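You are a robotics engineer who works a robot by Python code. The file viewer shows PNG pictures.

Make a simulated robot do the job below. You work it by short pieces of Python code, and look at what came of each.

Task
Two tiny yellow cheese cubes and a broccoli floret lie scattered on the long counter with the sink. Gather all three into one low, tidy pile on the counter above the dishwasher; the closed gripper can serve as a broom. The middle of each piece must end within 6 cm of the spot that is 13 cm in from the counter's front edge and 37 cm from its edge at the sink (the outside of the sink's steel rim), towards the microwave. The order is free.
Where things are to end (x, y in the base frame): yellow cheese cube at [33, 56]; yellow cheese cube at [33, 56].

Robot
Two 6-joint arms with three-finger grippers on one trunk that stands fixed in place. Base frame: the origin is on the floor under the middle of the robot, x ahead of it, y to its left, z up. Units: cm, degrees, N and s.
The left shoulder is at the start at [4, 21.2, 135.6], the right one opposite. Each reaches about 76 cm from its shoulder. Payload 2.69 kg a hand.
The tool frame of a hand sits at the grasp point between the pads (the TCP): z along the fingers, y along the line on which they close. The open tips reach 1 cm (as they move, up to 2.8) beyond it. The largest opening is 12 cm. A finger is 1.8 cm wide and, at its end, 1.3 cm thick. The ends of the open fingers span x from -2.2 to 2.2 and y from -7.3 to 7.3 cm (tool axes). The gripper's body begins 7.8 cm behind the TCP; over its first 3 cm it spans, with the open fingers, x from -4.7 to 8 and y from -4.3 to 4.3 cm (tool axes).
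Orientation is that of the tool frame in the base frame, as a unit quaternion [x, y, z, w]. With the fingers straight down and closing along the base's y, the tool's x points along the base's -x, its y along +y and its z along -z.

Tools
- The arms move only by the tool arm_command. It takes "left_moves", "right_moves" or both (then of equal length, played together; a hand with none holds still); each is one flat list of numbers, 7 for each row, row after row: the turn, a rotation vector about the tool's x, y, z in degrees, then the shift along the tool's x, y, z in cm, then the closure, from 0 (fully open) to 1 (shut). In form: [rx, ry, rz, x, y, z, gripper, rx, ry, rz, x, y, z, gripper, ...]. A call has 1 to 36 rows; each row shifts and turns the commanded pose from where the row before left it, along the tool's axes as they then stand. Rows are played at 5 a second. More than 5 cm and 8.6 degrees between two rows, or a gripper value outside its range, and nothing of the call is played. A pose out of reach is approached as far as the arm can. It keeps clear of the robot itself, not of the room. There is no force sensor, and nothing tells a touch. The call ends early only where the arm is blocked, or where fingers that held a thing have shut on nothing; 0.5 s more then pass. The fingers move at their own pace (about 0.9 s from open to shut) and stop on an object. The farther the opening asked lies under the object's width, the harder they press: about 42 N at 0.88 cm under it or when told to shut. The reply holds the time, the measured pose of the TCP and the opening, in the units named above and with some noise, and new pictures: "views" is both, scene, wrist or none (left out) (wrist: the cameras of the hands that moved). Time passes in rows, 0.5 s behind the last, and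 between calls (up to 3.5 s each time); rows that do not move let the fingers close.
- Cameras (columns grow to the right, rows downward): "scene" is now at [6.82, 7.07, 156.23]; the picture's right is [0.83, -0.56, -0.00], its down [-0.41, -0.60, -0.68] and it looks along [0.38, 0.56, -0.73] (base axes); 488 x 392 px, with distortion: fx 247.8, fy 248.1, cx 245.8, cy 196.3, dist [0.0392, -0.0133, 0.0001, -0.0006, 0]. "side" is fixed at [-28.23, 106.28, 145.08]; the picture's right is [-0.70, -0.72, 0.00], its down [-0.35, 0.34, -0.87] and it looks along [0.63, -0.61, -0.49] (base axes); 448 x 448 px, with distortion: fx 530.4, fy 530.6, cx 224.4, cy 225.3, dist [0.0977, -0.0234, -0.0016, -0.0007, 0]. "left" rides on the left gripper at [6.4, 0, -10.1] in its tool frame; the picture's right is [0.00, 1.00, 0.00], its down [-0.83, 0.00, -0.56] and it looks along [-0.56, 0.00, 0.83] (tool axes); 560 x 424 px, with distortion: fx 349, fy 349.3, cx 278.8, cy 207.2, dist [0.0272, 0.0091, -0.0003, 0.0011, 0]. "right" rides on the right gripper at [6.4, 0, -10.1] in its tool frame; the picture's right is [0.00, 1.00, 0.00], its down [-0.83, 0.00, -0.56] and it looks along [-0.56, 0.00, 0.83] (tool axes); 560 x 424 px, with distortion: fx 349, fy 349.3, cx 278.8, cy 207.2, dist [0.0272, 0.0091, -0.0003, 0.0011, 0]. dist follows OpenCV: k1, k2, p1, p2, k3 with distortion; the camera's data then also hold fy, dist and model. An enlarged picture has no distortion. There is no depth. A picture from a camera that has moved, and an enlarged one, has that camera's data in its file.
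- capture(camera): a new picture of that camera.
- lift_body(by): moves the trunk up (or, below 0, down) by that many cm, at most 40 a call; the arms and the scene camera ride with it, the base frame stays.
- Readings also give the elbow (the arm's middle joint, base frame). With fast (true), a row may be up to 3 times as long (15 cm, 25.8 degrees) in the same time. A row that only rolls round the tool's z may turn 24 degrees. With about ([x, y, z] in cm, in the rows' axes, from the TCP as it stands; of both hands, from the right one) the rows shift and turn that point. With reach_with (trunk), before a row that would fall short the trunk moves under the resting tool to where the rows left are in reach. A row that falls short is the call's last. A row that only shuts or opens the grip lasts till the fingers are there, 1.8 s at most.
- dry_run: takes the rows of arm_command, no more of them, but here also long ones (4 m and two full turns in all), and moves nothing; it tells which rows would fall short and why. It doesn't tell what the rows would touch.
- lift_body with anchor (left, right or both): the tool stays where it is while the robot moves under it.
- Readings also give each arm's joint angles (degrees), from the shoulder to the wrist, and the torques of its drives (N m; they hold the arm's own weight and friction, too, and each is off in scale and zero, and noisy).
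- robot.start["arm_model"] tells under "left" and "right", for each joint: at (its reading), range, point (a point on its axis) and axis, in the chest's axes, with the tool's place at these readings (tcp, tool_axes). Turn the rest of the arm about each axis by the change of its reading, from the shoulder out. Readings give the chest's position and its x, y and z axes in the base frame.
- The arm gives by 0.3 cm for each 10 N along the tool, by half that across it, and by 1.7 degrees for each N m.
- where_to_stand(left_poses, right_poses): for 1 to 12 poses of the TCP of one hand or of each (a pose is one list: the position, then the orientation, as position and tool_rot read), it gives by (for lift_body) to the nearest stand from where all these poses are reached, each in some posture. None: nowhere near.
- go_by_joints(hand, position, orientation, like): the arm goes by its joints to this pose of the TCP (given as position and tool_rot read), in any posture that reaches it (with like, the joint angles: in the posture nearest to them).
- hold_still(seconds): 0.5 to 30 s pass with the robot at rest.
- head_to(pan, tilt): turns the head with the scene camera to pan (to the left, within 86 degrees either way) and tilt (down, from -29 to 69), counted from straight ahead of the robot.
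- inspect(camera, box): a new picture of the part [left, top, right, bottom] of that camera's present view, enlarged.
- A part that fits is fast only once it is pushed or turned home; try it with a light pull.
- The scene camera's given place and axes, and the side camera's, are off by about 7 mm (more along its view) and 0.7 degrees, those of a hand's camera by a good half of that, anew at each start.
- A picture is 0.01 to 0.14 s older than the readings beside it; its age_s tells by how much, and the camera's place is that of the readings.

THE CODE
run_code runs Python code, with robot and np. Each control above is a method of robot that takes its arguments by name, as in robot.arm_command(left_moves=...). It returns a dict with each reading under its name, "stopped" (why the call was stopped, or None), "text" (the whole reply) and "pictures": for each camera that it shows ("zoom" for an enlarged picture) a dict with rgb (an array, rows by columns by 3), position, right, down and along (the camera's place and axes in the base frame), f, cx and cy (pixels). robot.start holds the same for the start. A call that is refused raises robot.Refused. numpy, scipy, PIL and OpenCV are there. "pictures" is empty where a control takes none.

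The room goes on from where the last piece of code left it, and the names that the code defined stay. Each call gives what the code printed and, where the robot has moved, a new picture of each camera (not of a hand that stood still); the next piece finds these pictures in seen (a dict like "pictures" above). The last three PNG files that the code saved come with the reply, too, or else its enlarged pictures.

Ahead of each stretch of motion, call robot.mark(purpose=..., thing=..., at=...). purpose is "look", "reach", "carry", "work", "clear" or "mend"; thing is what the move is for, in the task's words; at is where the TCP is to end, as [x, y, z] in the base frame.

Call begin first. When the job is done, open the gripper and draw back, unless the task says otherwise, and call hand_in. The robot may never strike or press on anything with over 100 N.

Request:
begin()

```text
The code runs in /workdir/runs/start0.
clock: 0.0
left_position: [31.04, 40.01, 114.31]
left_tool_rot: [-0.001, 1.0, 0.0, 0.001]
left_grip_width: 11.99
left_joint angles: [-18.6, 116.1, 0.0, 116.8, 105.0, -61.8, 27.4]
left_joint torques: [4.95, 8.19, -0.06, -1.4, 0.01, -0.02, 0.09]
left_elbow: [10.95, 47.21, 147.3]
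right_position: [52.21, -38.68, 113.68]
right_tool_rot: [0.0, 1.0, -0.001, 0.001]
right_grip_width: 11.99
right_joint angles: [68.1, 21.5, 0.0, 45.9, 8.7, -115.2, -16.3]
right_joint torques: [16.94, 2.6, -1.08, 5.72, -0.07, 0.09, -0.12]
right_elbow: [30.4, -31.88, 128.12]
trunk travel left (down, up): [-48.3, 1.5]
chest position: [-0.01, 0.03, 135.67]
chest axes: [[1.0, 0.0, -0.0002], [0.0, 1.0, -0.0001], [0.0002, 0.0001, 1.0]]
head pan, tilt: [55.8, 47.0]
at 0 s; pictures: scene, right, left, side
```

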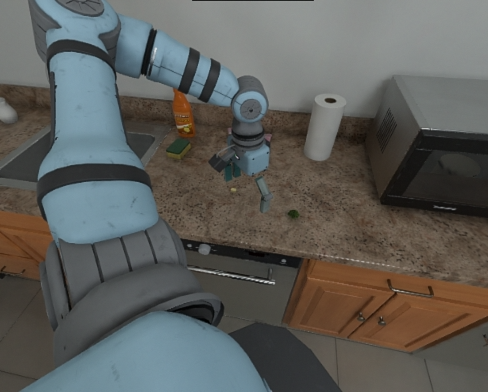

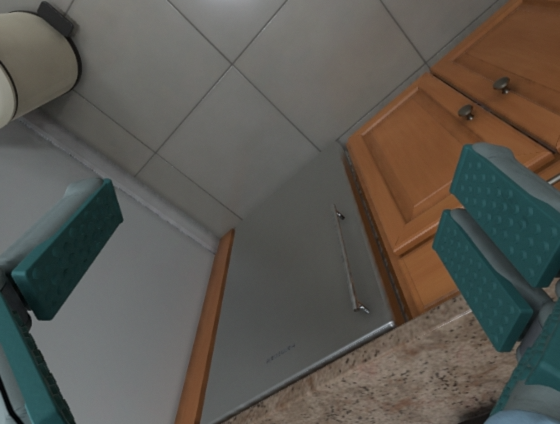

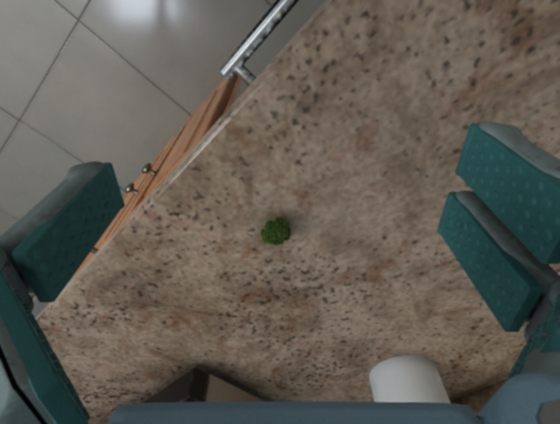

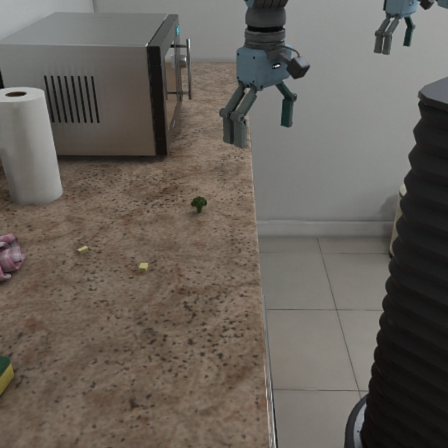

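```python
import pprint
print(robot.start.keys())
for k,p in robot.start['pictures'].items():
    print(k,{a:b for a,b in p.items() if a!='rgb'})
pprint.pprint(robot.start['arm_model']['left'])
z1=robot.inspect(camera='side',box=[50,170,250,310])
z2=robot.inspect(camera='scene',box=[190,130,330,250])
z3=robot.inspect(camera='scene',box=[0,90,200,260])
for z in (z1,z2,z3):print({a:b for a,b in z['pictures']['zoom'].items() if a!='rgb'}, z['pictures']['zoom']['rgb'].shape)
```

```text
dict_keys(['stopped', 'text', 'clock', 'left_position', 'left_tool_rot', 'left_grip_width', 'left_joint angles', 'left_joint torques', 'left_elbow', 'right_position', 'right_tool_rot', 'right_grip_width', 'right_joint angles', 'right_joint torques', 'right_elbow', 'trunk travel left (down, up)', 'chest position', 'chest axes', 'head pan, tilt', 'pictures', 'arm_model'])
scene {'position': array([  6.82,   7.07, 156.23]), 'right': array([ 8.273e-01, -5.618e-01, -1.000e-04]), 'down': array([-0.4109, -0.605 , -0.682 ]), 'along': array([ 0.3831,  0.5642, -0.7314]), 'f': 247.8, 'cx': 245.8, 'cy': 196.3, 'fy': 248.1, 'dist': array([ 0.0392, -0.0133,  0.0001, -0.0006,  0.    ]), 'model': 'radial', 'age_s': 0.089}
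right {'position': array([ 45.74, -38.62, 123.62]), 'right': array([-4.6e-03,  1.0e+00,  4.0e-04]), 'down': array([0.8317, 0.0035, 0.5553]), 'along': array([ 0.5553,  0.0029, -0.8317]), 'f': 349.0, 'cx': 278.8, 'cy': 207.2, 'fy': 349.3, 'dist': array([ 0.0272,  0.0091, -0.0003,  0.0011,  0.    ]), 'model': 'radial', 'age_s': 0.105}
left {'position': array([ 24.44,  39.98, 124.23]), 'right': array([ 5.5e-03,  1.0e+00, -9.0e-04]), 'down': array([ 0.8312, -0.0041,  0.5559]), 'along': array([ 0.5559, -0.0038, -0.8312]), 'f': 349.0, 'cx': 278.8, 'cy': 207.2, 'fy': 349.3, 'dist': array([ 0.0272,  0.0091, -0.0003,  0.0011,  0.    ]), 'model': 'radial', 'age_s': 0.116}
side {'position': array([-28.23, 106.28, 145.08]), 'right': array([-0.6959, -0.7181,  0.    ]), 'down': array([-0.3497,  0.3389, -0.8735]), 'along': array([ 0.6272, -0.6079, -0.4869]), 'f': 530.4, 'cx': 224.4, 'cy': 225.3, 'fy': 530.6, 'dist': array([ 0.0977, -0.0234, -0.0016, -0.0007,  0.    ]), 'model': 'radial', 'age_s': 0.091}
{'at': [-18.62, 116.13, 0.0, 116.85, 105.01, -61.75, 27.41],
 'axis': [[0.0, -1.0, -0.0001],
          [0.9477, 0.0, -0.319],
          [0.0, 0.0, 0.0],
          [-0.2864, 0.4405, -0.8508],
          [-0.7821, 0.4054, 0.4732],
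          [-0.4604, -0.8877, -0.0003],
          [-0.0001, -0.0002, 1.0]],
 'point': [[3.98, 14.73, 0.01],
           [3.98, 21.19, 0.01],
           [5.21, 29.09, 3.68],
           [10.72, 47.51, 11.37],
           [18.23, 46.63, 8.38],
           [30.94, 40.05, 0.7],
           [30.94, 40.05, -4.8]],
 'range': [[-66.0, 170.0],
           [-23.0, 147.0],
           [0.0, 0.0],
           [2.0, 144.0],
           [-164.0, 164.0],
           [-115.0, 115.0],
           [-172.0, 172.0]],
 'slides': [False, False, False, False, False, False, False],
 'tcp': [30.94, 40.05, -21.34],
 'tool_axes': [[-1.0, -0.0001, -0.0001],
               [-0.0001, 1.0, 0.0002],
               [0.0001, 0.0002, -1.0]]}
{'position': array([-28.23, 106.28, 145.08]), 'right': array([-0.6959, -0.7181,  0.    ]), 'down': array([-0.3497,  0.3389, -0.8735]), 'along': array([ 0.6272, -0.6079, -0.4869]), 'f': 1199.0, 'cx': 390.0, 'cy': 190.8, 'age_s': 0.091} (448, 448, 3)
{'position': array([  6.82,   7.07, 156.23]), 'right': array([ 8.273e-01, -5.618e-01, -1.000e-04]), 'down': array([-0.4109, -0.605 , -0.682 ]), 'along': array([ 0.3831,  0.5642, -0.7314]), 'f': 811.9, 'cx': 197.7, 'cy': 216.3, 'age_s': 0.089} (392, 488, 3)
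{'position': array([  6.82,   7.07, 156.23]), 'right': array([ 8.273e-01, -5.618e-01, -1.000e-04]), 'down': array([-0.4109, -0.605 , -0.682 ]), 'along': array([ 0.3831,  0.5642, -0.7314]), 'f': 575.2, 'cx': 556.0, 'cy': 244.5, 'age_s': 0.089} (392, 488, 3)
at 0 s; pictures: 002_zoom.png, 003_zoom.png, 004_zoom.png
```

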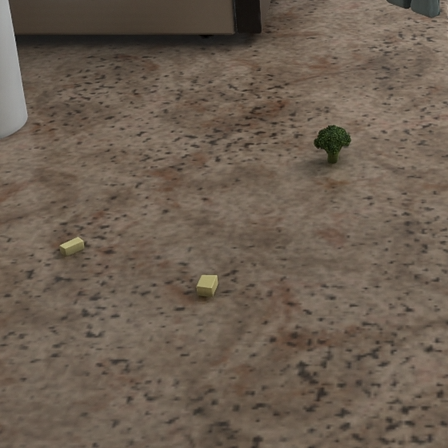

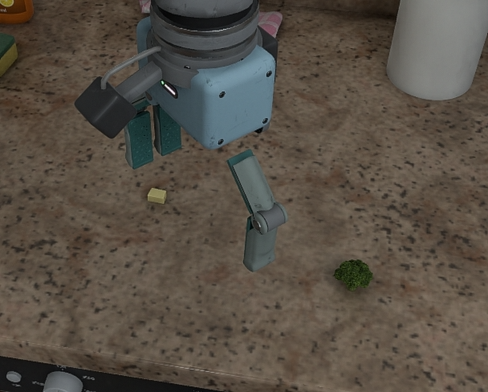

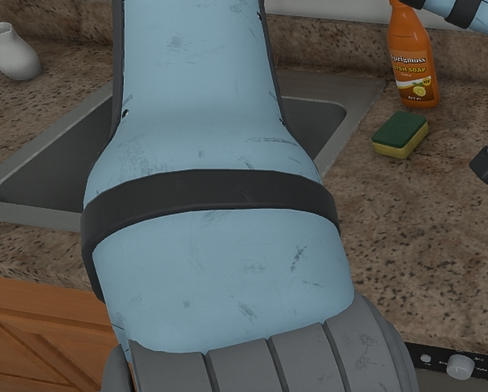

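```python
import cv2
from PIL import Image
from scipy.spatial.transform import Rotation as R
def ray(p,u,v):
    f=p['f'];fy=p.get('fy',f)
    if p.get('dist') is not None:
        K=np.array([[f,0,p['cx']],[0,fy,p['cy']],[0,0,1]])
        x,y=cv2.undistortPoints(np.array([[[u,v]]],float),K,np.array(p['dist']))[0,0]
    else: x,y=(u-p['cx'])/f,(v-p['cy'])/fy
    d=np.array(p['along'])+x*np.array(p['right'])+y*np.array(p['down'])
    return np.array(p['position'],float),d/np.linalg.norm(d)
def onz(p,u,v,z):
    o,d=ray(p,u,v);return o+d*(z-o[2])/d[2]
def tri(*rs):
    A=np.zeros((3,3));b=np.zeros(3)
    for o,d in rs:
        M=np.eye(3)-np.outer(d,d);A+=M;b+=M@o
    x=np.linalg.solve(A,b)
    return x,[round(float(np.linalg.norm(np.cross(x-o,d))),2) for o,d in rs]
def proj(p,X):
    v=np.array(X,float)-p['position'];c=np.array([v@p['right'],v@p['down'],v@p['along']])
    f=p['f'];fy=p.get('fy',f)
    K=np.array([[f,0,p['cx']],[0,fy,p['cy']],[0,0,1]])
    dist=np.array(p['dist']) if p.get('dist') is not None else np.zeros(5)
    return cv2.projectPoints(c[None],np.zeros(3),np.zeros(3),K,dist)[0][0,0]
np.set_printoptions(precision=2,suppress=True)
S=robot.start['pictures']
Z1,Z2,Z3=[z['pictures']['zoom'] for z in (z1,z2,z3)]
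print('broc',tri(ray(Z1,332,138),ray(Z2,353,273),ray(S['left'],276,231)))
print('broc',tri(ray(Z1,332,138),ray(S['left'],276,231)))
print('broc',tri(ray(Z1,332,138),ray(Z2,353,273)))
print('ch1',tri(ray(Z1,207,285),ray(Z2,157,196)))
for z in (90,91,92,93):
    print(z,onz(Z1,207,285,z+.5),onz(Z1,71,246,z+.5),onz(Z1,333,162,z))
    print('   edge',onz(S['side'],253,150,z),onz(S['side'],268,440,z),onz(S['left'],40,315,z),onz(S['left'],328,2,z))
a=robot.inspect(camera='left',box=[226,180,326,280])
b=robot.inspect(camera='side',box=[65,215,160,295])
c=robot.inspect(camera='side',box=[165,165,240,240])
Z4,Z5,Z6=[z['pictures']['zoom'] for z in (a,b,c)]
```

```text
broc (array([47.64, 39.85, 94.45]), [0.38, 0.18, 0.36])
broc (array([48.  , 39.65, 94.2 ]), [0.32, 0.32])
broc (array([47.69, 40.06, 94.5 ]), [0.22, 0.22])
ch1 (array([38.48, 61.55, 92.36]), [0.19, 0.19])
90 [41.13 59.94 90.5 ] [54.22 64.73 90.5 ] [50.82 37.49 90.  ]
   edge [68.69  0.99 90.  ] [ 0.19 71.29 90.  ] [66.08  4.84 90.  ] [26.64 44.06 90.  ]
91 [39.86 60.79 91.5 ] [52.71 65.49 91.5 ] [49.39 38.74 91.  ]
   edge [66.93  2.9  91.  ] [-0.33 71.92 91.  ] [64.86  5.87 91.  ] [26.57 43.94 91.  ]
92 [38.59 61.64 92.5 ] [51.2  66.26 92.5 ] [47.95 39.99 92.  ]
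   edge [65.17  4.81 92.  ] [-0.85 72.56 92.  ] [63.65  6.9  92.  ] [26.51 43.82 92.  ]
93 [37.32 62.49 93.5 ] [49.69 67.02 93.5 ] [46.51 41.24 93.  ]
   edge [63.41  6.72 93.  ] [-1.36 73.19 93.  ] [62.43  7.92 93.  ] [26.44 43.7  93.  ]
at 0 s; pictures: 005_zoom.png, 006_zoom.png, 007_zoom.png
```

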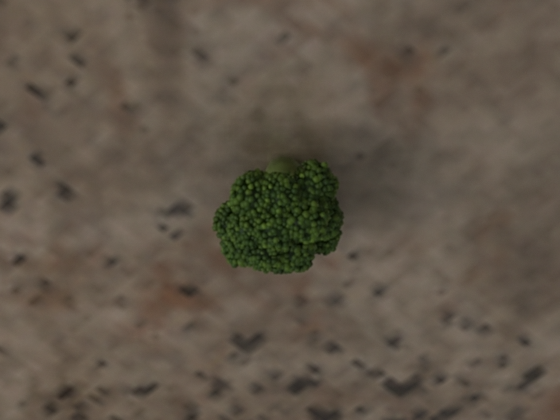

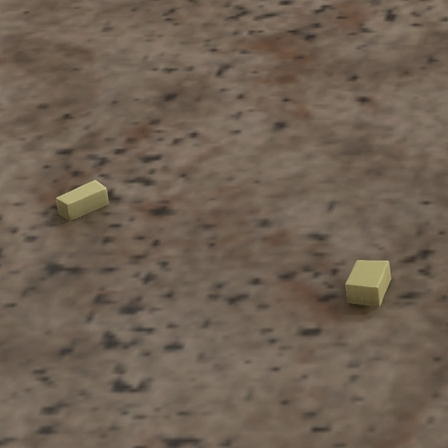

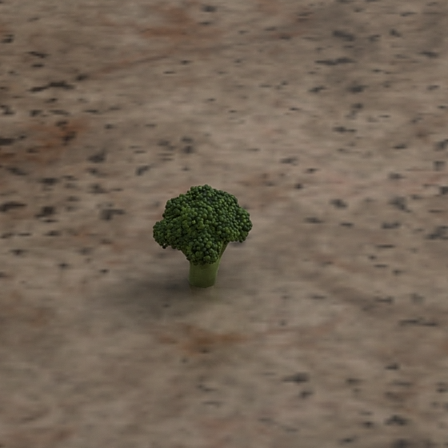

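```python
H=92
print('towel base',onz(S['side'],37,205,H),onz(S['side'],62,193,H),onz(S['side'],11,196,H),onz(Z2,430,96,H),onz(Z2,388,70,H),onz(Z2,473,75,H))
print('towel top',tri(ray(S['side'],16,94),ray(S['scene'],330,100)))
print('cloth',onz(S['side'],25,260,H),onz(S['side'],18,245,H),onz(S['side'],5,282,H))
print('microwave',onz(S['side'],166,160,H),onz(S['side'],60,160,H),onz(S['scene'],381,206,H))
rim=[onz(Z3,388,82,H),onz(Z3,335,175,H)];print('rim',rim)
u=np.array([.698,-.716,0]);n=np.array([.716,.698,0])
print([r@u for r in rim], np.array([33,56,0])@u,np.array([33,56,0])@n)
for nm,pts in dict(c2top=[(57,198),(97,181),(107,187),(68,205)],c1top=[(361,261),(389,261),(378,286),(346,284)]).items():
    print(nm,[onz(Z5,*p,H+.9)[:2] for p in pts])
print(onz(Z5,70,220,H),onz(Z5,108,203,H),onz(Z5,348,302,H),onz(Z5,379,305,H))
a=robot.inspect(camera='side',box=[210,65,305,160])
b=robot.inspect(camera='scene',box=[215,150,290,220])
c=robot.inspect(camera='side',box=[360,0,435,75])
Z7,Z8,Z9=[z['pictures']['zoom'] for z in (a,b,c)]
```

```text
towel base [75.02 63.02 92.  ] [76.76 56.11 92.  ] [83.05 65.   92.  ] [76.18 57.31 92.  ] [75.54 64.23 92.  ] [83.88 57.28 92.  ]
towel top (array([ 79.37,  60.84, 114.79]), [0.05, 0.05])
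cloth [56.02 75.05 92.  ] [61.88 73.56 92.  ] [51.84 80.6  92.  ]
microwave [76.1  26.52 92.  ] [94.87 46.47 92.  ] [75.84 27.17 92.  ]
rim [array([ 37.53, 114.28,  92.  ]), array([18.19, 91.51, 92.  ])]
[np.float64(-55.632391219672215), np.float64(-52.82392716139441)] -17.061999999999998 62.715999999999994
c2top [array([51.29, 67.18]), array([51.32, 65.37]), array([50.65, 65.33]), array([50.53, 67.14])]
c1top [array([39.37, 61.33]), array([38.64, 60.58]), array([37.57, 61.89]), array([38.5 , 62.66])]
[50.86 66.99 92.  ] [50.92 65.25 92.  ] [38.61 62.57 92.  ] [37.65 61.86 92.  ]
at 0 s; pictures: 008_zoom.png, 009_zoom.png, 010_zoom.png
```

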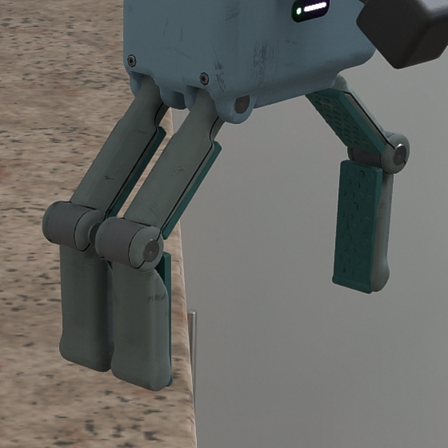

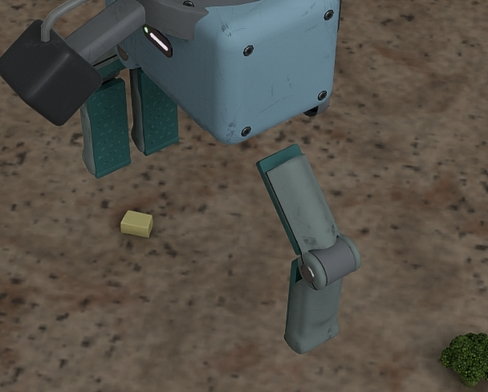

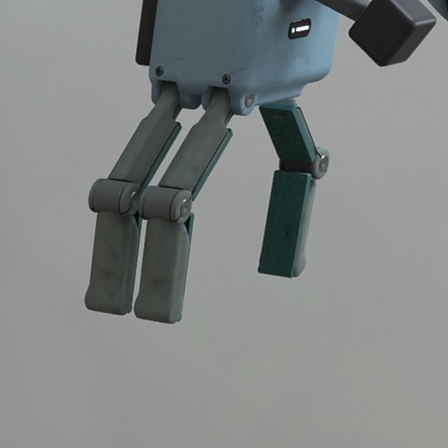

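```python
from scipy.optimize import least_squares
AM=robot.start['arm_model']['left']
def fk(q,chest=(0,0,135.67)):
    Rm=np.eye(3);t=np.zeros(3);pts=[]
    for i in range(7):
        ax=np.array(AM['axis'][i]);p=np.array(AM['point'][i])
        pts.append(Rm@p+t+chest)
        if np.linalg.norm(ax)<.5: continue
        r=R.from_rotvec(ax/np.linalg.norm(ax)*np.radians(q[i]-AM['at'][i])).as_matrix()
        t=Rm@(p-r@p)+t;Rm=Rm@r
    return Rm@np.array(AM['tcp'])+t+chest, Rm@np.array(AM['tool_axes']).T, np.array(pts)
q0=np.array(AM['at'])
for e in (2,6,10,15,20,30,40):
    q=q0.copy();q[3]=e;_,_,P=fk(q);print(e,np.linalg.norm(P[5]-P[1]))
lo=np.array([r[0] for r in AM['range']]);hi=np.array([r[1] for r in AM['range']]);idx=[0,1,3,4,5,6]
def ik(p,Rt,qs,cz):
    def f(x):
        q=np.zeros(7);q[idx]=x;a,b,_=fk(q,np.array([0,0,cz]))
        return np.r_[a-p,20*R.from_matrix(b@Rt.T).as_rotvec()]
    s=least_squares(f,np.clip(np.array(qs)[idx],lo[idx]+.01,hi[idx]-.01),bounds=(lo[idx],hi[idx]))
    q=np.zeros(7);q[idx]=s.x;return q,np.linalg.norm(s.fun)
R0=np.diag([-1.,1,-1])
def ori(yaw,tilt=0,taz=44):
    # tilt: fingers lean towards azimuth taz
    a=np.radians(taz);ax=np.array([np.sin(a),-np.cos(a),0])
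    return R.from_rotvec(ax*np.radians(tilt)).as_matrix()@R.from_euler('z',yaw,degrees=True).as_matrix()@R0
print(ori(134,36)[:,2],ori(134,36)[:,1])
TIP=np.array([0,1.2,2.7])
for cz in (121,118,115):
  q=q0.copy();print('cz',cz)
  for tip,yaw,tilt in [((31,41,111-(135.67-cz)*0),0,0),((41,39,104),21,0),((50.5,37,97),42,0),((50.5,37,92.3),42,0),((42,46,92.3),42,0),((35,54,92.3),42,0),((37,52,99),50,0),((45,60,99),90,20),((52.3,67.3,95),120,39),((52.3,67.3,92.3),120,39),((46,64.5,92.3),115,24),((39.5,62.2,92.3),120,9),((34,57,92.3),130,0)]:
    Rt=ori(yaw,tilt);p=np.array(tip)-Rt@TIP
    q,e=ik(p,Rt,q,cz);P=fk(q,np.array([0,0,cz]))[2]
    print(tip,yaw,tilt,q.round(0),round(e,2),'elbow',P[3].round(0),'wrist',P[5].round(0))
print('wall',onz(S['right'],215,250,0)@u,onz(S['right'],60,145,0)@u)
```

```text
2 53.29520579260049
6 53.424442727624694
10 53.489257153608385
15 53.47956475249488
20 53.3691099578037
30 52.84697754233345
40 51.926959600273264
[ 0.42  0.41 -0.81] [-0.58 -0.56 -0.59]
cz 121
(31, 41, 111.0) 0 0 [ -3. 131.   0. 108. 128. -76.  14.] 0.0 elbow [  8.  43. 140.] wrist [ 31.  40. 136.]
(41, 39, 104) 21 0 [-33. 147.   0.  91. 148. -55.  21.] 0.54 elbow [ 20.  37. 140.] wrist [ 41.  38. 129.]
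(50.5, 37, 97) 42 0 [-50. 147.   0.  79. 164. -41.  26.] 6.0 elbow [ 24.  37. 135.] wrist [ 44.  41. 121.]
(50.5, 37, 92.3) 42 0 [-55. 147.   0.  81. 164. -33.  26.] 6.21 elbow [ 26.  37. 133.] wrist [ 43.  41. 117.]
(42, 46, 92.3) 42 0 [-56. 141.   0.  75. 151. -47.  29.] 0.0 elbow [ 24.  39. 132.] wrist [ 43.  45. 117.]
(35, 54, 92.3) 42 0 [-45. 122.   0.  77. 131. -53.  28.] 0.0 elbow [ 17.  46. 130.] wrist [ 36.  53. 117.]
(37, 52, 99) 50 0 [-37. 127.   0.  76. 134. -62.  38.] 0.0 elbow [ 17.  45. 133.] wrist [ 38.  51. 124.]
(45, 60, 99) 90 20 [-50. 131.   0.  60. 138. -44.  71.] 0.0 elbow [ 20.  43. 131.] wrist [ 40.  54. 123.]
(52.3, 67.3, 95) 120 39 [-66. 132.   0.  52. 136. -17. 105.] 1.94 elbow [ 23.  43. 126.] wrist [ 40.  56. 115.]
(52.3, 67.3, 92.3) 120 39 [-66. 130.   0.  57. 122. -12. 119.] 3.21 elbow [ 22.  44. 126.] wrist [ 39.  55. 113.]
(46, 64.5, 92.3) 115 24 [-66. 129.   0.  50. 152. -33.  83.] 0.79 elbow [ 22.  44. 126.] wrist [ 39.  57. 115.]
(39.5, 62.2, 92.3) 120 9 [-66. 127.   0.  44. 158. -53.  80.] 0.17 elbow [ 21.  45. 126.] wrist [ 38.  60. 117.]
(34, 57, 92.3) 130 0 [-50. 120.   0.  64. 138. -57. 103.] 0.0 elbow [ 17.  47. 128.] wrist [ 35.  58. 117.]
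cz 118
(31, 41, 111.0) 0 0 [ -1. 135.   0. 104. 133. -79.  10.] 0.0 elbow [  7.  42. 139.] wrist [ 31.  40. 136.]
(41, 39, 104) 21 0 [-29. 147.   0.  89. 149. -60.  20.] 0.9 elbow [ 18.  37. 138.] wrist [ 40.  39. 129.]
(50.5, 37, 97) 42 0 [-46. 147.   0.  78. 164. -45.  26.] 6.04 elbow [ 24.  37. 133.] wrist [ 44.  41. 121.]
(50.5, 37, 92.3) 42 0 [-51. 147.   0.  80. 164. -38.  26.] 6.03 elbow [ 25.  37. 131.] wrist [ 44.  41. 117.]
(42, 46, 92.3) 42 0 [-51. 141.   0.  75. 149. -51.  30.] 0.0 elbow [ 23.  40. 130.] wrist [ 43.  45. 117.]
(35, 54, 92.3) 42 0 [-39. 121.   0.  78. 128. -59.  29.] 0.0 elbow [ 16.  46. 128.] wrist [ 36.  53. 117.]
(37, 52, 99) 50 0 [-34. 128.   0.  75. 134. -66.  37.] 0.0 elbow [ 16.  44. 132.] wrist [ 38.  51. 124.]
(45, 60, 99) 90 20 [-46. 131.   0.  59. 137. -49.  70.] 0.0 elbow [ 20.  43. 130.] wrist [ 40.  54. 123.]
(52.3, 67.3, 95) 120 39 [-66. 133.   0.  46. 147. -23.  95.] 0.82 elbow [ 23.  43. 124.] wrist [ 41.  56. 115.]
(52.3, 67.3, 92.3) 120 39 [-66. 132.   0.  52. 138. -17. 104.] 1.81 elbow [ 23.  43. 123.] wrist [ 40.  56. 113.]
(46, 64.5, 92.3) 115 24 [-65. 130.   0.  45. 155. -40.  81.] 0.0 elbow [ 22.  44. 124.] wrist [ 40.  58. 115.]
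(39.5, 62.2, 92.3) 120 9 [-61. 127.   0.  43. 154. -58.  81.] 0.0 elbow [ 21.  45. 124.] wrist [ 38.  60. 117.]
(34, 57, 92.3) 130 0 [-43. 119.   0.  65. 134. -62. 105.] 0.0 elbow [ 16.  47. 127.] wrist [ 35.  58. 117.]
cz 115
(31, 41, 111.0) 0 0 [ -1. 139.   0. 100. 138. -82.   6.] 0.0 elbow [  7.  41. 137.] wrist [ 31.  40. 136.]
(41, 39, 104) 21 0 [-26. 147.   0.  87. 150. -64.  18.] 1.37 elbow [ 17.  37. 136.] wrist [ 40.  39. 128.]
(50.5, 37, 97) 42 0 [-43. 147.   0.  77. 164. -50.  27.] 6.2 elbow [ 23.  37. 131.] wrist [ 44.  42. 121.]
(50.5, 37, 92.3) 42 0 [-48. 147.   0.  79. 164. -43.  26.] 6.0 elbow [ 24.  37. 129.] wrist [ 44.  41. 116.]
(42, 46, 92.3) 42 0 [-47. 141.   0.  75. 148. -55.  31.] 0.0 elbow [ 22.  40. 129.] wrist [ 43.  45. 117.]
(35, 54, 92.3) 42 0 [-33. 121.   0.  77. 127. -64.  30.] 0.0 elbow [ 15.  46. 126.] wrist [ 36.  53. 117.]
(37, 52, 99) 50 0 [-31. 129.   0.  73. 135. -71.  36.] 0.0 elbow [ 16.  44. 130.] wrist [ 38.  51. 124.]
(45, 60, 99) 90 20 [-43. 132.   0.  57. 137. -54.  69.] 0.0 elbow [ 19.  43. 128.] wrist [ 40.  54. 123.]
(52.3, 67.3, 95) 120 39 [-66. 134.   0.  39. 153. -31.  89.] 0.04 elbow [ 24.  42. 121.] wrist [ 42.  57. 115.]
(52.3, 67.3, 92.3) 120 39 [-66. 133.   0.  45. 147. -24.  95.] 0.72 elbow [ 23.  43. 121.] wrist [ 41.  56. 112.]
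(46, 64.5, 92.3) 115 24 [-60. 130.   0.  45. 151. -44.  82.] 0.0 elbow [ 22.  44. 122.] wrist [ 40.  58. 115.]
(39.5, 62.2, 92.3) 120 9 [-56. 127.   0.  43. 151. -62.  82.] 0.0 elbow [ 20.  45. 122.] wrist [ 38.  60. 117.]
(34, 57, 92.3) 130 0 [-38. 119.   0.  65. 131. -67. 106.] 0.0 elbow [ 15.  47. 125.] wrist [ 35.  58. 117.]
wall 154.6988225929965 156.6382220491052
at 0 s; pictures: none, as the robot has not moved
```

```python
def mintilt(tip,yaw,taz,cz,qs,marg=1.5):
    for t in np.arange(0,55,1):
        Rt=ori(yaw,t,taz);p=np.array(tip)-Rt@TIP
        q,e=ik(p,Rt,qs,cz)
        if e<.02 and np.all((q-lo)[idx]>marg) and np.all((hi-q)[idx]>marg): return t,q.round(0),p
for cz in (118,116,114,112,110,108):
    print(cz,'broc',mintilt((49.9,37.6,92.4),42,-48,cz,[-45,140,0,77,150,-50,27]))
    print(cz,'c2',mintilt((52.6,68.1,92.3),122,32,cz,[-60,134,0,39,153,-31,89]))
for t in (37,39,41,43):
    Rt=ori(122,t,32);p=np.array((52.6,68.1,92.3))-Rt@TIP
    print(t,robot.where_to_stand(left_poses=[list(p)+list(R.from_matrix(Rt).as_quat())])['text'])
```

```text
118 broc None
118 c2 None
116 broc None
116 c2 None
114 broc None
114 c2 None
112 broc None
112 c2 (np.int64(48), array([-59., 126.,   0.,  50., 162., -15.,  78.]), array([51.58, 67.46, 95.  ]))
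110 broc None
110 c2 (np.int64(46), array([-57., 127.,   0.,  47., 160., -22.,  79.]), array([51.66, 67.51, 95.04]))
108 broc None
108 c2 (np.int64(44), array([-57., 129.,   0.,  41., 162., -29.,  78.]), array([51.74, 67.56, 95.08]))
37 by: None
39 by: None
41 by: None
43 by: None
at 0 s; pictures: scene, side
```

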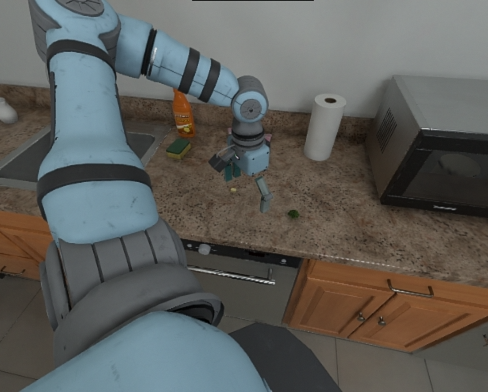

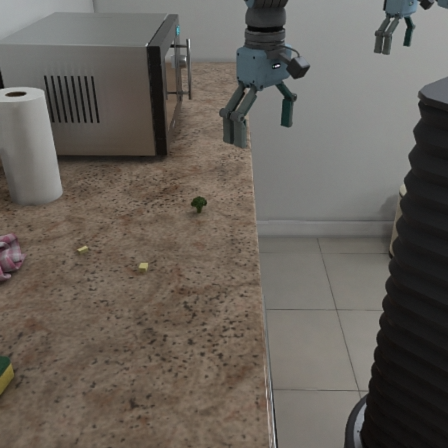

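```python
rng=np.random.default_rng(0)
def allik(p,Rt,cz):
    out=[]
    for s in ([-50,130,0,50,150,-50,60],[-50,130,0,50,-30,50,-100],[-50,130,0,50,-30,50,130],[-50,130,0,50,-150,-50,30],[70,45,0,50,0,-60,100],[70,45,0,50,0,-60,-130],[70,45,0,50,150,60,-50],[70,45,0,50,-150,60,-50]):
        q,e=ik(p,Rt,s,cz)
        if e<.02 and not any(np.abs(q-o).max()<2 for o in out): out.append(q)
    return [o.round(0).tolist() for o in out]
def pose(tip,yaw,t,taz):
    Rt=ori(yaw,t,taz);return np.array(tip)-Rt@TIP,Rt
def wts(*ps):
    return robot.where_to_stand(left_poses=[list(map(float,p))+list(map(float,R.from_matrix(Rt).as_quat())) for p,Rt in ps])['text']
for a in [((49.9,37.6,92.4),42,0,-48),((49.9,37.6,92.4),42,20,-48),((49.9,37.6,92.4),42,20,-20),((35,54,92.4),42,0,0),((35,57,92.4),122,0,0)]+[((52,67.4,92.3),122,t,32) for t in (38,42,46,50,55,60)]+[((52,67.4,92.3),134,t,44) for t in (38,42,46,50,55)]:
    P=pose(*a);print(a,wts(P))
    for cz in (125,118,110): print('    ',cz,allik(*P,cz))
```

```text
((49.9, 37.6, 92.4), 42, 0, -48) by: -10.0
     125 [[55.0, 20.0, 0.0, 55.0, 12.0, -111.0, 30.0]]
     118 []
     110 []
((49.9, 37.6, 92.4), 42, 20, -48) by: -10.0
     125 [[43.0, 32.0, 0.0, 68.0, 43.0, -103.0, 35.0], [43.0, 32.0, 0.0, 68.0, -137.0, 103.0, -145.0]]
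     118 [[-56.0, 146.0, 0.0, 72.0, 2.0, 43.0, -169.0], [51.0, 34.0, 0.0, 72.0, 44.0, -113.0, 39.0], [51.0, 34.0, 0.0, 72.0, -136.0, 113.0, -141.0]]
     110 [[-46.0, 147.0, 0.0, 70.0, -4.0, 54.0, -162.0]]
((49.9, 37.6, 92.4), 42, 20, -20) by: -20.0
     125 [[36.0, 32.0, 0.0, 82.0, 37.0, -101.0, 40.0], [36.0, 32.0, 0.0, 82.0, -143.0, 101.0, -140.0]]
     118 [[-50.0, 147.0, 0.0, 86.0, -13.0, 26.0, -156.0], [44.0, 33.0, 0.0, 86.0, 39.0, -112.0, 43.0], [44.0, 33.0, 0.0, 86.0, -141.0, 112.0, -137.0]]
     110 []
((35, 54, 92.4), 42, 0, 0) by: -20.0
     125 [[-54.0, 123.0, 0.0, 75.0, 137.0, -46.0, 24.0], [-54.0, 123.0, 0.0, 75.0, -43.0, 46.0, -156.0], [26.0, 57.0, 0.0, 75.0, 52.0, -107.0, 29.0], [26.0, 57.0, 0.0, 75.0, -128.0, 107.0, -151.0]]
     118 [[-38.0, 121.0, 0.0, 78.0, 128.0, -59.0, 29.0], [-38.0, 121.0, 0.0, 77.0, -52.0, 59.0, -151.0]]
     110 [[-27.0, 123.0, 0.0, 75.0, 128.0, -72.0, 29.0], [-27.0, 123.0, 0.0, 75.0, -52.0, 72.0, -151.0]]
((35, 57, 92.4), 122, 0, 0) by: -20.0
     125 [[-63.0, 124.0, 0.0, 59.0, 151.0, -51.0, 89.0], [-63.0, 124.0, 0.0, 59.0, -29.0, 51.0, -91.0], [35.0, 56.0, 0.0, 59.0, 44.0, -104.0, 96.0], [35.0, 56.0, 0.0, 59.0, -136.0, 105.0, -84.0]]
     118 [[-47.0, 122.0, 0.0, 62.0, 139.0, -62.0, 95.0], [-47.0, 122.0, 0.0, 62.0, -41.0, 62.0, -85.0]]
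     110 [[-36.0, 124.0, 0.0, 59.0, 135.0, -74.0, 96.0], [-36.0, 124.0, 0.0, 59.0, -45.0, 74.0, -84.0]]
((52, 67.4, 92.3), 122, 38, 32) by: None
     125 []
     118 [[63.0, 48.0, 0.0, 27.0, 27.0, -61.0, 79.0], [63.0, 48.0, 0.0, 27.0, -153.0, 61.0, -101.0]]
     110 [[-66.0, 131.0, 0.0, 31.0, -9.0, 40.0, -105.0], [74.0, 49.0, 0.0, 31.0, 20.0, -72.0, 79.0], [74.0, 49.0, 0.0, 31.0, -160.0, 72.0, -101.0]]
((52, 67.4, 92.3), 122, 42, 32) by: None
     125 [[53.0, 47.0, 0.0, 25.0, 35.0, -46.0, 77.0], [53.0, 47.0, 0.0, 25.0, -145.0, 46.0, -103.0]]
     118 [[52.0, 50.0, 0.0, 41.0, 33.0, -61.0, 85.0], [52.0, 50.0, 0.0, 41.0, -147.0, 61.0, -95.0]]
     110 [[-58.0, 128.0, 0.0, 44.0, 160.0, -28.0, 80.0], [-58.0, 128.0, 0.0, 44.0, -20.0, 28.0, -100.0], [62.0, 52.0, 0.0, 44.0, 28.0, -72.0, 84.0], [62.0, 52.0, 0.0, 44.0, -152.0, 72.0, -96.0]]
((52, 67.4, 92.3), 122, 46, 32) by: -20.0
     125 [[43.0, 48.0, 0.0, 37.0, 38.0, -45.0, 84.0], [43.0, 48.0, 0.0, 37.0, -142.0, 45.0, -96.0]]
     118 [[44.0, 52.0, 0.0, 49.0, 36.0, -57.0, 90.0], [44.0, 52.0, 0.0, 49.0, -144.0, 57.0, -90.0]]
     110 [[-53.0, 126.0, 0.0, 53.0, 148.0, -19.0, 88.0], [-53.0, 126.0, 0.0, 53.0, -31.0, 19.0, -92.0], [54.0, 54.0, 0.0, 53.0, 33.0, -70.0, 89.0], [54.0, 54.0, 0.0, 53.0, -147.0, 70.0, -91.0]]
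((52, 67.4, 92.3), 122, 50, 32) by: -20.0
     125 [[36.0, 49.0, 0.0, 44.0, 39.0, -41.0, 88.0], [36.0, 49.0, 0.0, 44.0, -141.0, 41.0, -92.0]]
     118 [[37.0, 54.0, 0.0, 55.0, 38.0, -53.0, 95.0], [37.0, 54.0, 0.0, 55.0, -142.0, 53.0, -85.0]]
     110 [[-49.0, 123.0, 0.0, 60.0, 130.0, -12.0, 104.0], [-49.0, 123.0, 0.0, 60.0, -50.0, 12.0, -76.0], [46.0, 57.0, 0.0, 60.0, 36.0, -65.0, 94.0], [46.0, 57.0, 0.0, 60.0, -144.0, 65.0, -86.0]]
((52, 67.4, 92.3), 122, 55, 32) by: -30.0
     125 [[29.0, 50.0, 0.0, 49.0, 39.0, -35.0, 93.0], [29.0, 50.0, 0.0, 49.0, -141.0, 35.0, -87.0]]
     118 [[29.0, 56.0, 0.0, 61.0, 38.0, -46.0, 100.0], [29.0, 56.0, 0.0, 61.0, -142.0, 46.0, -80.0]]
     110 [[-47.0, 120.0, 0.0, 66.0, 77.0, -7.0, 153.0], [-47.0, 120.0, 0.0, 66.0, -103.0, 7.0, -27.0], [37.0, 60.0, 0.0, 66.0, 39.0, -59.0, 100.0], [37.0, 60.0, 0.0, 66.0, -141.0, 59.0, -80.0]]
((52, 67.4, 92.3), 122, 60, 32) by: -30.0
     125 [[24.0, 50.0, 0.0, 52.0, 37.0, -28.0, 99.0], [24.0, 50.0, 0.0, 52.0, -143.0, 28.0, -81.0]]
     118 [[23.0, 57.0, 0.0, 64.0, 36.0, -39.0, 107.0], [23.0, 57.0, 0.0, 64.0, -144.0, 39.0, -73.0]]
     110 [[-45.0, 118.0, 0.0, 71.0, 20.0, -11.0, -153.0], [-45.0, 118.0, 0.0, 71.0, -160.0, 11.0, 27.0], [29.0, 62.0, 0.0, 71.0, 39.0, -51.0, 107.0], [29.0, 62.0, 0.0, 71.0, -141.0, 51.0, -73.0]]
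((52, 67.4, 92.3), 134, 38, 44) by: None
     125 []
     118 [[61.0, 45.0, 0.0, 33.0, 16.0, -63.0, 97.0], [61.0, 45.0, 0.0, 33.0, -164.0, 63.0, -83.0]]
     110 [[-64.0, 134.0, 0.0, 35.0, 154.0, -37.0, 100.0], [-64.0, 134.0, 0.0, 35.0, -26.0, 37.0, -80.0], [72.0, 46.0, 0.0, 35.0, 11.0, -74.0, 95.0]]
((52, 67.4, 92.3), 134, 42, 44) by: None
     125 [[51.0, 44.0, 0.0, 31.0, 19.0, -49.0, 100.0], [51.0, 44.0, 0.0, 31.0, -161.0, 49.0, -80.0]]
     118 [[52.0, 47.0, 0.0, 44.0, 19.0, -63.0, 102.0], [52.0, 47.0, 0.0, 44.0, -161.0, 63.0, -78.0]]
     110 [[-58.0, 132.0, 0.0, 47.0, 138.0, -27.0, 113.0], [-58.0, 132.0, 0.0, 47.0, -42.0, 27.0, -67.0], [62.0, 48.0, 0.0, 47.0, 16.0, -75.0, 99.0]]
((52, 67.4, 92.3), 134, 46, 44) by: -20.0
     125 [[43.0, 44.0, 0.0, 41.0, 19.0, -48.0, 106.0], [43.0, 44.0, 0.0, 41.0, -161.0, 48.0, -74.0]]
     118 [[45.0, 48.0, 0.0, 52.0, 20.0, -61.0, 107.0], [45.0, 48.0, 0.0, 52.0, -159.0, 61.0, -73.0]]
     110 [[-54.0, 130.0, 0.0, 56.0, 118.0, -21.0, 131.0], [-54.0, 130.0, 0.0, 56.0, -62.0, 21.0, -50.0], [55.0, 50.0, 0.0, 56.0, 19.0, -73.0, 104.0], [55.0, 50.0, 0.0, 56.0, -161.0, 73.0, -76.0]]
((52, 67.4, 92.3), 134, 50, 44) by: -20.0
     125 [[37.0, 45.0, 0.0, 47.0, 18.0, -45.0, 112.0], [37.0, 45.0, 0.0, 47.0, -162.0, 45.0, -68.0]]
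     118 [[39.0, 49.0, 0.0, 58.0, 20.0, -58.0, 112.0], [39.0, 49.0, 0.0, 58.0, -160.0, 58.0, -68.0]]
     110 [[-51.0, 128.0, 0.0, 62.0, 92.0, -18.0, 155.0], [-51.0, 128.0, 0.0, 62.0, -88.0, 18.0, -26.0], [48.0, 52.0, 0.0, 62.0, 20.0, -70.0, 108.0], [48.0, 52.0, 0.0, 62.0, -160.0, 70.0, -72.0]]
((52, 67.4, 92.3), 134, 55, 44) by: -30.0
     125 [[31.0, 45.0, 0.0, 52.0, 14.0, -41.0, 119.0]]
     118 [[33.0, 50.0, 0.0, 64.0, 18.0, -54.0, 118.0], [33.0, 50.0, 0.0, 64.0, -162.0, 54.0, -62.0]]
     110 [[-49.0, 126.0, 0.0, 69.0, -121.0, 19.0, 5.0], [41.0, 54.0, 0.0, 69.0, 21.0, -66.0, 114.0], [41.0, 54.0, 0.0, 69.0, -159.0, 66.0, -66.0]]
at 0 s; pictures: scene, side
```

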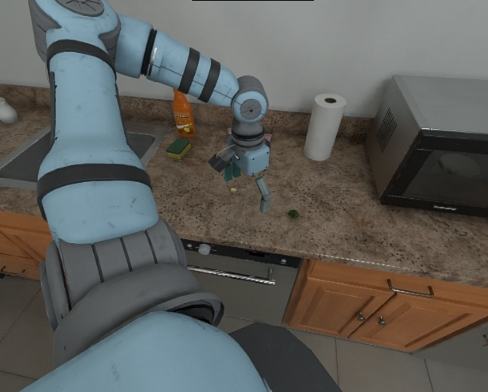

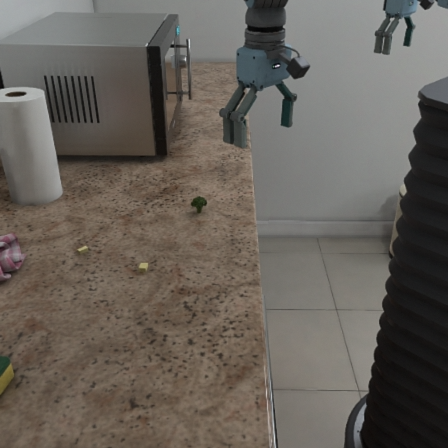

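```python
p=np.array([50.8,36.5,104]);Rt=ori(42.4)
qg,e=ik(p,Rt,[55,20,0,55,12,-105,30],135.67);print(qg,e)
for s in np.linspace(0,1,9):
    a,b,P=fk(q0+(qg-q0)*s,np.array([0,0,135.67]));print(a.round(0),b[:,2],P[3].round(0))
print(allik(np.array([50.6,36.7,95]),Rt,135.67),allik(np.array([36,53,95]),Rt,135.67))
```

```text
[  53.5    19.44    0.     52.68   11.98 -107.41   30.19] 5.282451713960448e-13
[ 31.  40. 114.] [ 0.  0. -1.] [ 11.  48. 147.]
[ 35.  46. 115.] [ 0.18  0.05 -0.98] [  8.  50. 142.]
[ 37.  51. 115.] [ 0.3   0.11 -0.95] [  7.  50. 137.]
[ 39.  55. 114.] [ 0.35  0.16 -0.92] [  7.  50. 131.]
[ 40.  57. 111.] [ 0.34  0.17 -0.93] [ 10.  48. 126.]
[ 43.  55. 107.] [ 0.29  0.14 -0.95] [ 14.  45. 122.]
[ 45.  51. 104.] [ 0.21  0.08 -0.97] [ 19.  41. 120.]
[ 48.  44. 103.] [ 0.11  0.02 -0.99] [ 23.  37. 120.]
[ 51.  36. 104.] [ 0.  0. -1.] [ 28.  31. 121.]
[[52.0, 18.0, 0.0, 34.0, 11.0, -87.0, 28.0]] [[23.0, 47.0, 0.0, 60.0, 42.0, -92.0, 21.0], [23.0, 47.0, 0.0, 60.0, -138.0, 92.0, -159.0]]
at 0 s; pictures: none, as the robot has not moved
```

```python
robot.mark(purpose='reach',thing='broccoli floret',at=[50.6,36.7,95.2])
r=robot.go_by_joints(hand='left',position=p.tolist(),orientation=R.from_matrix(Rt).as_quat().tolist(),like=qg.tolist())
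print(r['text'])
```

```text
clock: 2.8
left_position: [50.73, 36.56, 103.89]
left_tool_rot: [-0.361, 0.932, 0.002, 0.0]
left_grip_width: 11.99
left_joint angles: [53.5, 19.3, 0.0, 52.8, 11.6, -107.5, 30.3]
left_joint torques: [10.33, 3.05, 0.03, 3.54, 0.03, 0.09, 0.08]
left_elbow: [27.67, 30.98, 121.31]
right_position: [52.25, -38.65, 113.66]
right_tool_rot: [0.0, 1.0, -0.001, 0.001]
right_grip_width: 11.99
right_joint angles: [68.1, 21.4, 0.0, 45.7, 8.6, -115.0, -16.3]
right_joint torques: [17.73, 3.32, -0.86, 5.46, -0.08, 0.02, -0.09]
right_elbow: [30.42, -31.9, 127.8]
trunk travel left (down, up): [-48.3, 1.5]
chest position: [-0.0, 0.04, 135.69]
chest axes: [[1.0, 0.0, -0.0003], [0.0, 1.0, -0.0002], [0.0003, 0.0002, 1.0]]
head pan, tilt: [55.8, 47.0]
at 3 s; pictures: scene, left, side
```

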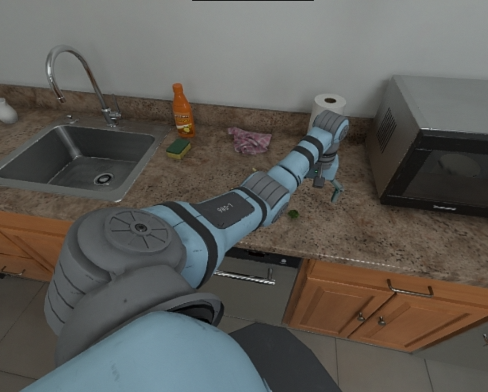

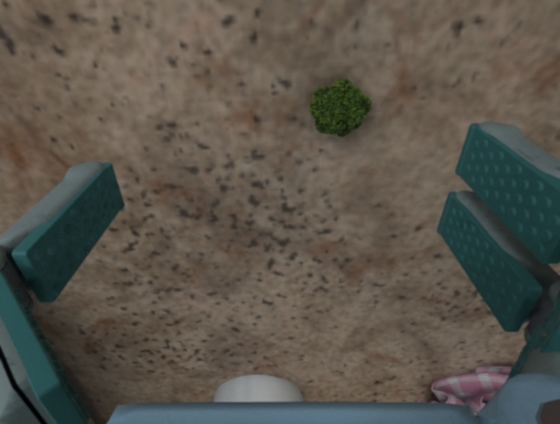

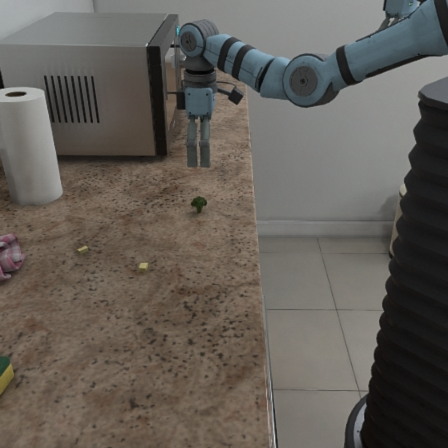

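```python
L0=S['left'];L1=seen['left'];SC1=seen['scene'];SD1=seen['side'];r1=r
def projN(p,X):
    v=X-p['position'];c=np.stack([v@p['right'],v@p['down'],v@p['along']],-1)
    x=c[...,0]/c[...,2];y=c[...,1]/c[...,2]
    if p.get('dist') is not None:
        k1,k2,p1,p2,k3=p['dist'];r2=x*x+y*y;g=1+k1*r2+k2*r2*r2
        x,y=x*g+2*p1*x*y+p2*(r2+2*x*x),y*g+p1*(r2+2*y*y)+2*p2*x*y
    return np.stack([x*p['f']+p['cx'],y*p.get('fy',p['f'])+p['cy']],-1)
def rect(p,x0,x1,y0,y1,z,res=.05):
    xs=np.arange(x0,x1,res);ys=np.arange(y1,y0,-res);X,Y=np.meshgrid(xs,ys)
    uv=projN(p,np.stack([X,Y,np.full_like(X,z)],-1)).astype(np.float32)
    return cv2.remap(np.ascontiguousarray(p['rgb']),uv[...,0],uv[...,1],cv2.INTER_CUBIC),uv
def match(pa,pb,box,z=92,res=.05,w=30,s=35,th=.75,step=30):
    A,ua=rect(pa,*box,z,res);B,ub=rect(pb,*box,z,res)
    def g(I):
        G=cv2.cvtColor(I,cv2.COLOR_RGB2GRAY).astype(np.float32);return cv2.GaussianBlur(G,(0,0),1.5)-cv2.GaussianBlur(G,(0,0),10)
    def ok(I): 
        I=I.astype(int);return (I[...,0]>=I[...,1]-1)&(I.sum(-1)>20)
    a,b=g(A),g(B);oa,ob=ok(A),ok(B);out=[]
    for i in range(w+s,a.shape[0]-w-s,step):
        for j in range(w+s,a.shape[1]-w-s,step):
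            if oa[i-w:i+w+1,j-w:j+w+1].mean()<.97 or ob[i-w:i+w+1,j-w:j+w+1].mean()<.97: continue
            m=cv2.matchTemplate(b[i-w-s:i+w+s+1,j-w-s:j+w+s+1],a[i-w:i+w+1,j-w:j+w+1],cv2.TM_CCOEFF_NORMED)
            _,mx,_,(x,y)=cv2.minMaxLoc(m)
            if mx<th or not(0<x<2*s and 0<y<2*s): continue
            dx=.5*(m[y,x-1]-m[y,x+1])/(m[y,x-1]-2*mx+m[y,x+1]);dy=.5*(m[y-1,x]-m[y+1,x])/(m[y-1,x]-2*mx+m[y+1,x])
            Xb=np.array([box[0]+(j+x+dx-s)*res,box[3]-(i+y+dy-s)*res,z])
            out.append((ua[i,j].astype(float),projN(pb,Xb)))
    return out
M01=match(L0,L1,(40,64,26,52))
T=[tri(ray(L0,*a),ray(L1,*b)) for a,b in M01]
P=np.array([t[0] for t in T]);print(len(P),np.percentile(P[:,2],[10,25,50,75,90]),np.median([t[1][0] for t in T]))
print('broc',tri(ray(L0,276,231),ray(L1,339,108)))
rim=[onz(SC1,168,127,92),onz(SC1,124,199,92)];print(rim,[x@u for x in rim])
print('edge',[onz(SC1,*x,92)@n for x in [(0,208),(40,215),(310,254),(480,278)]])
```

```text
103 [90.22 90.31 90.38 90.45 90.52] 0.03
broc (array([48.71, 39.46, 92.74]), [0.05, 0.05])
[array([ 35.17, 114.59,  92.  ]), array([ 4.72, 79.38, 92.  ])] [np.float64(-57.50005056401964), np.float64(-53.54230888566172)]
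edge [np.float64(47.05209245250023), np.float64(47.024951311781685), np.float64(49.83928226021281), np.float64(51.90910143299267)]
at 3 s; pictures: none, as the robot has not moved
```

```python
zs1=robot.inspect(camera='side',box=[110,140,270,300])['pictures']['zoom']
zc1=robot.inspect(camera='scene',box=[260,160,390,265])['pictures']['zoom']
zc2=robot.inspect(camera='scene',box=[140,130,260,225])['pictures']['zoom']
zs2=robot.inspect(camera='side',box=[0,230,218,448])['pictures']['zoom']
sets=[('left',L0,'left',L1,M01)]
for na,pa,nb,pb,box,res in [('left',L0,'side',zs1,(28,64,26,62),.08),('left',L1,'side',zs1,(38,66,26,58),.08),('left',L1,'scene',zc1,(38,68,18,52),.08),('left',L0,'scene',zc1,(30,68,18,52),.08),('side',zs1,'scene',zc1,(30,70,18,52),.1),('side',zs2,'scene',zc2,(15,55,60,100),.1)]:
    m=match(pa,pb,box,z=91.3,res=res,th=.65,step=25);print(na,nb,len(m));sets.append((na,pa,nb,pb,m))
CAMS=['left','side','scene']
def corr(p,x):
    A=np.array([p['right'],p['down'],p['along']]).T
    U,_,Vt=np.linalg.svd(A);A=U@Vt
    B=A@R.from_rotvec(np.radians(x[3:6])).as_matrix()
    q=dict(p);q['position']=p['position']+A@x[:3];q['right'],q['down'],q['along']=B.T;return q
def normc(p,uv):
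    K=np.array([[p['f'],0,p['cx']],[0,p.get('fy',p['f']),p['cy']],[0,0,1]])
    d=np.array(p['dist']) if p.get('dist') is not None else np.zeros(5)
    return cv2.undistortPoints(np.array(uv,float).reshape(-1,1,2),K,d)[:,0]
def onzN(p,xy,z):
    d=p['along']+xy[:,:1]*p['right']+xy[:,1:]*p['down'];return p['position']+d*((z-p['position'][2])/d[:,2])[:,None]
def BA(sets,extra=None):
    pre=[(CAMS.index(na),pa,CAMS.index(nb),pb,normc(pa,[a for a,b in m]),normc(pb,[b for a,b in m])) for na,pa,nb,pb,m in sets if len(m)]
    def parts(x):
        return [(onzN(corr(pa,x[6*ia:6*ia+6]),a,x[18])-onzN(corr(pb,x[6*ib:6*ib+6]),b,x[18]))[:,:2] for ia,pa,ib,pb,a,b in pre]
    def f(x):
        rs=[(d/np.sqrt(np.sqrt(1+(d/.15)**2))).ravel()/.1*np.sqrt(min(1,8/len(d))) for d in parts(x)]
        rs.append(x[:18]/np.array([.25]*6+[.45]*12))
        if extra: rs.append(extra(x))
        return np.concatenate(rs)
    s=least_squares(f,np.r_[np.zeros(18),91.3])
    C=np.linalg.inv(s.jac.T@s.jac)
    print(s.x[:18].reshape(3,6),s.x[18],'+-',np.sqrt(C[18,18]),[round(float(np.median(np.linalg.norm(d,axis=1))),2) for d in parts(s.x)])
    return s.x
X=BA(sets)
def C(nm,p): i=CAMS.index(nm);return corr(p,X[6*i:6*i+6])
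print('broc',tri(ray(C('left',L0),276,231),ray(C('left',L1),339,108),ray(C('side',Z1),332,138),ray(C('scene',Z2),353,273)))
print('ch1',tri(ray(C('side',Z1),207,285),ray(C('scene',Z2),157,196)))
print('ch2',onz(C('side',Z1),71,246,X[18]+.35))
```

```text
left side 120
left side 44
left scene 42
left scene 91
side scene 46
side scene 76
[[-0.    0.05  0.   -0.24 -0.11  0.1 ]
 [ 0.1   0.04  0.26 -0.33 -0.12  0.21]
 [ 0.59  0.12 -0.19 -0.24  0.39  0.36]] 90.78437241453 +- 0.24543639696683842 [0.02, 0.02, 0.02, 0.02, 0.02, 0.02, 0.01]
broc (array([48.77, 39.4 , 93.2 ]), [0.09, 0.06, 0.11, 0.0])
ch1 (array([39.54, 61.17, 91.19]), [0.02, 0.02])
ch2 [52.48 65.79 91.13]
at 3 s; pictures: 036_zoom.png, 037_zoom.png, 038_zoom.png
```

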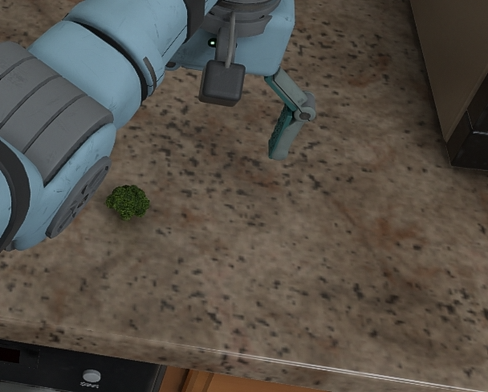

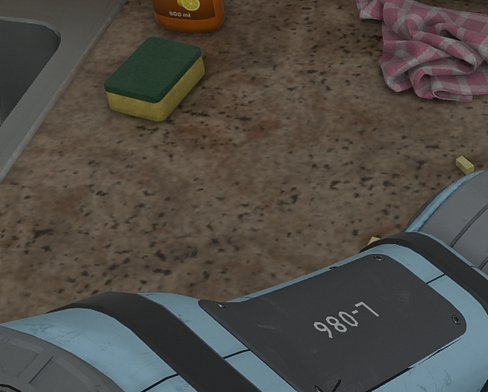

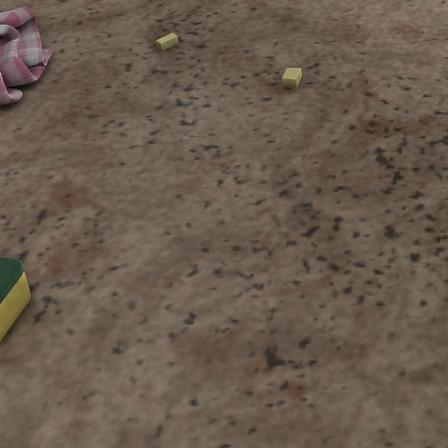

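```python
cmd=[p.copy(),Rt.copy()]
def rows_for(poses,grip=1,start=None):
    p0,Ra=start or cmd;out=[]
    for k,(p1,Rb) in enumerate(poses):
        g=grip[k] if hasattr(grip,'__len__') else grip
        out+=list(np.degrees(R.from_matrix(Ra.T@Rb).as_rotvec()))+list(Ra.T@(p1-p0))+[g]
        p0,Ra=p1,Rb
    return [float(x) for x in out]
def play(poses,grip=1):
    global cmd
    r=robot.arm_command(left_moves=rows_for(poses,grip))
    cmd=[poses[-1][0].copy(),poses[-1][1].copy()]
    print('stopped',r['stopped'],'cmd',cmd[0],'got',r['left_position'],'rot err',np.degrees(R.from_matrix(R.from_quat(r['left_tool_rot']).as_matrix()@cmd[1].T).as_rotvec()),'w',r['left_grip_width'])
    print(r['left_joint angles'],r['left_joint torques'],r['chest position'])
    return r
ps=[(p+(np.array([51.8,36.5,102.5])-p)*s,ori(42.4+3.6*s)) for s in (.25,.5,.75,1)]
r=play(ps)
r=robot.lift_body(by=-7);cmd[0][2]-=7
print(r['text'])
```

```text
stopped None cmd [ 51.8  36.5 102.5] got [51.74, 36.47, 102.44] rot err [-0.24  0.27  0.01] w 0.02
[56.0, 18.6, 0.0, 44.3, 10.7, -101.7, 32.5] [10.71, 3.02, 0.07, 3.47, 0.08, -0.1, 0.1] [-0.0, 0.01, 135.69]
clock: 5.4
left_position: [51.66, 36.54, 95.48]
left_tool_rot: [-0.391, 0.92, -0.002, 0.0]
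left_grip_width: 0.02
left_joint angles: [55.9, 18.7, 0.0, 45.0, 10.7, -102.2, 32.6]
left_joint torques: [10.61, 1.94, 0.35, 3.39, 0.03, 0.08, 0.04]
left_elbow: [28.73, 30.6, 115.36]
right_position: [52.04, -38.75, 106.75]
right_tool_rot: [0.0, 1.0, -0.001, 0.001]
right_grip_width: 11.99
right_joint angles: [68.2, 21.6, 0.0, 46.2, 8.7, -115.5, -16.4]
right_joint torques: [16.84, 2.56, -0.9, 5.58, 0.05, 0.15, -0.1]
right_elbow: [30.16, -31.57, 120.66]
trunk travel left (down, up): [-41.3, 8.5]
chest position: [-0.05, -0.02, 128.53]
chest axes: [[1.0, 0.0, -0.0001], [0.0, 1.0, 0.0], [0.0001, 0.0, 1.0]]
head pan, tilt: [55.8, 47.0]
at 5 s; pictures: scene, right, left, side
```

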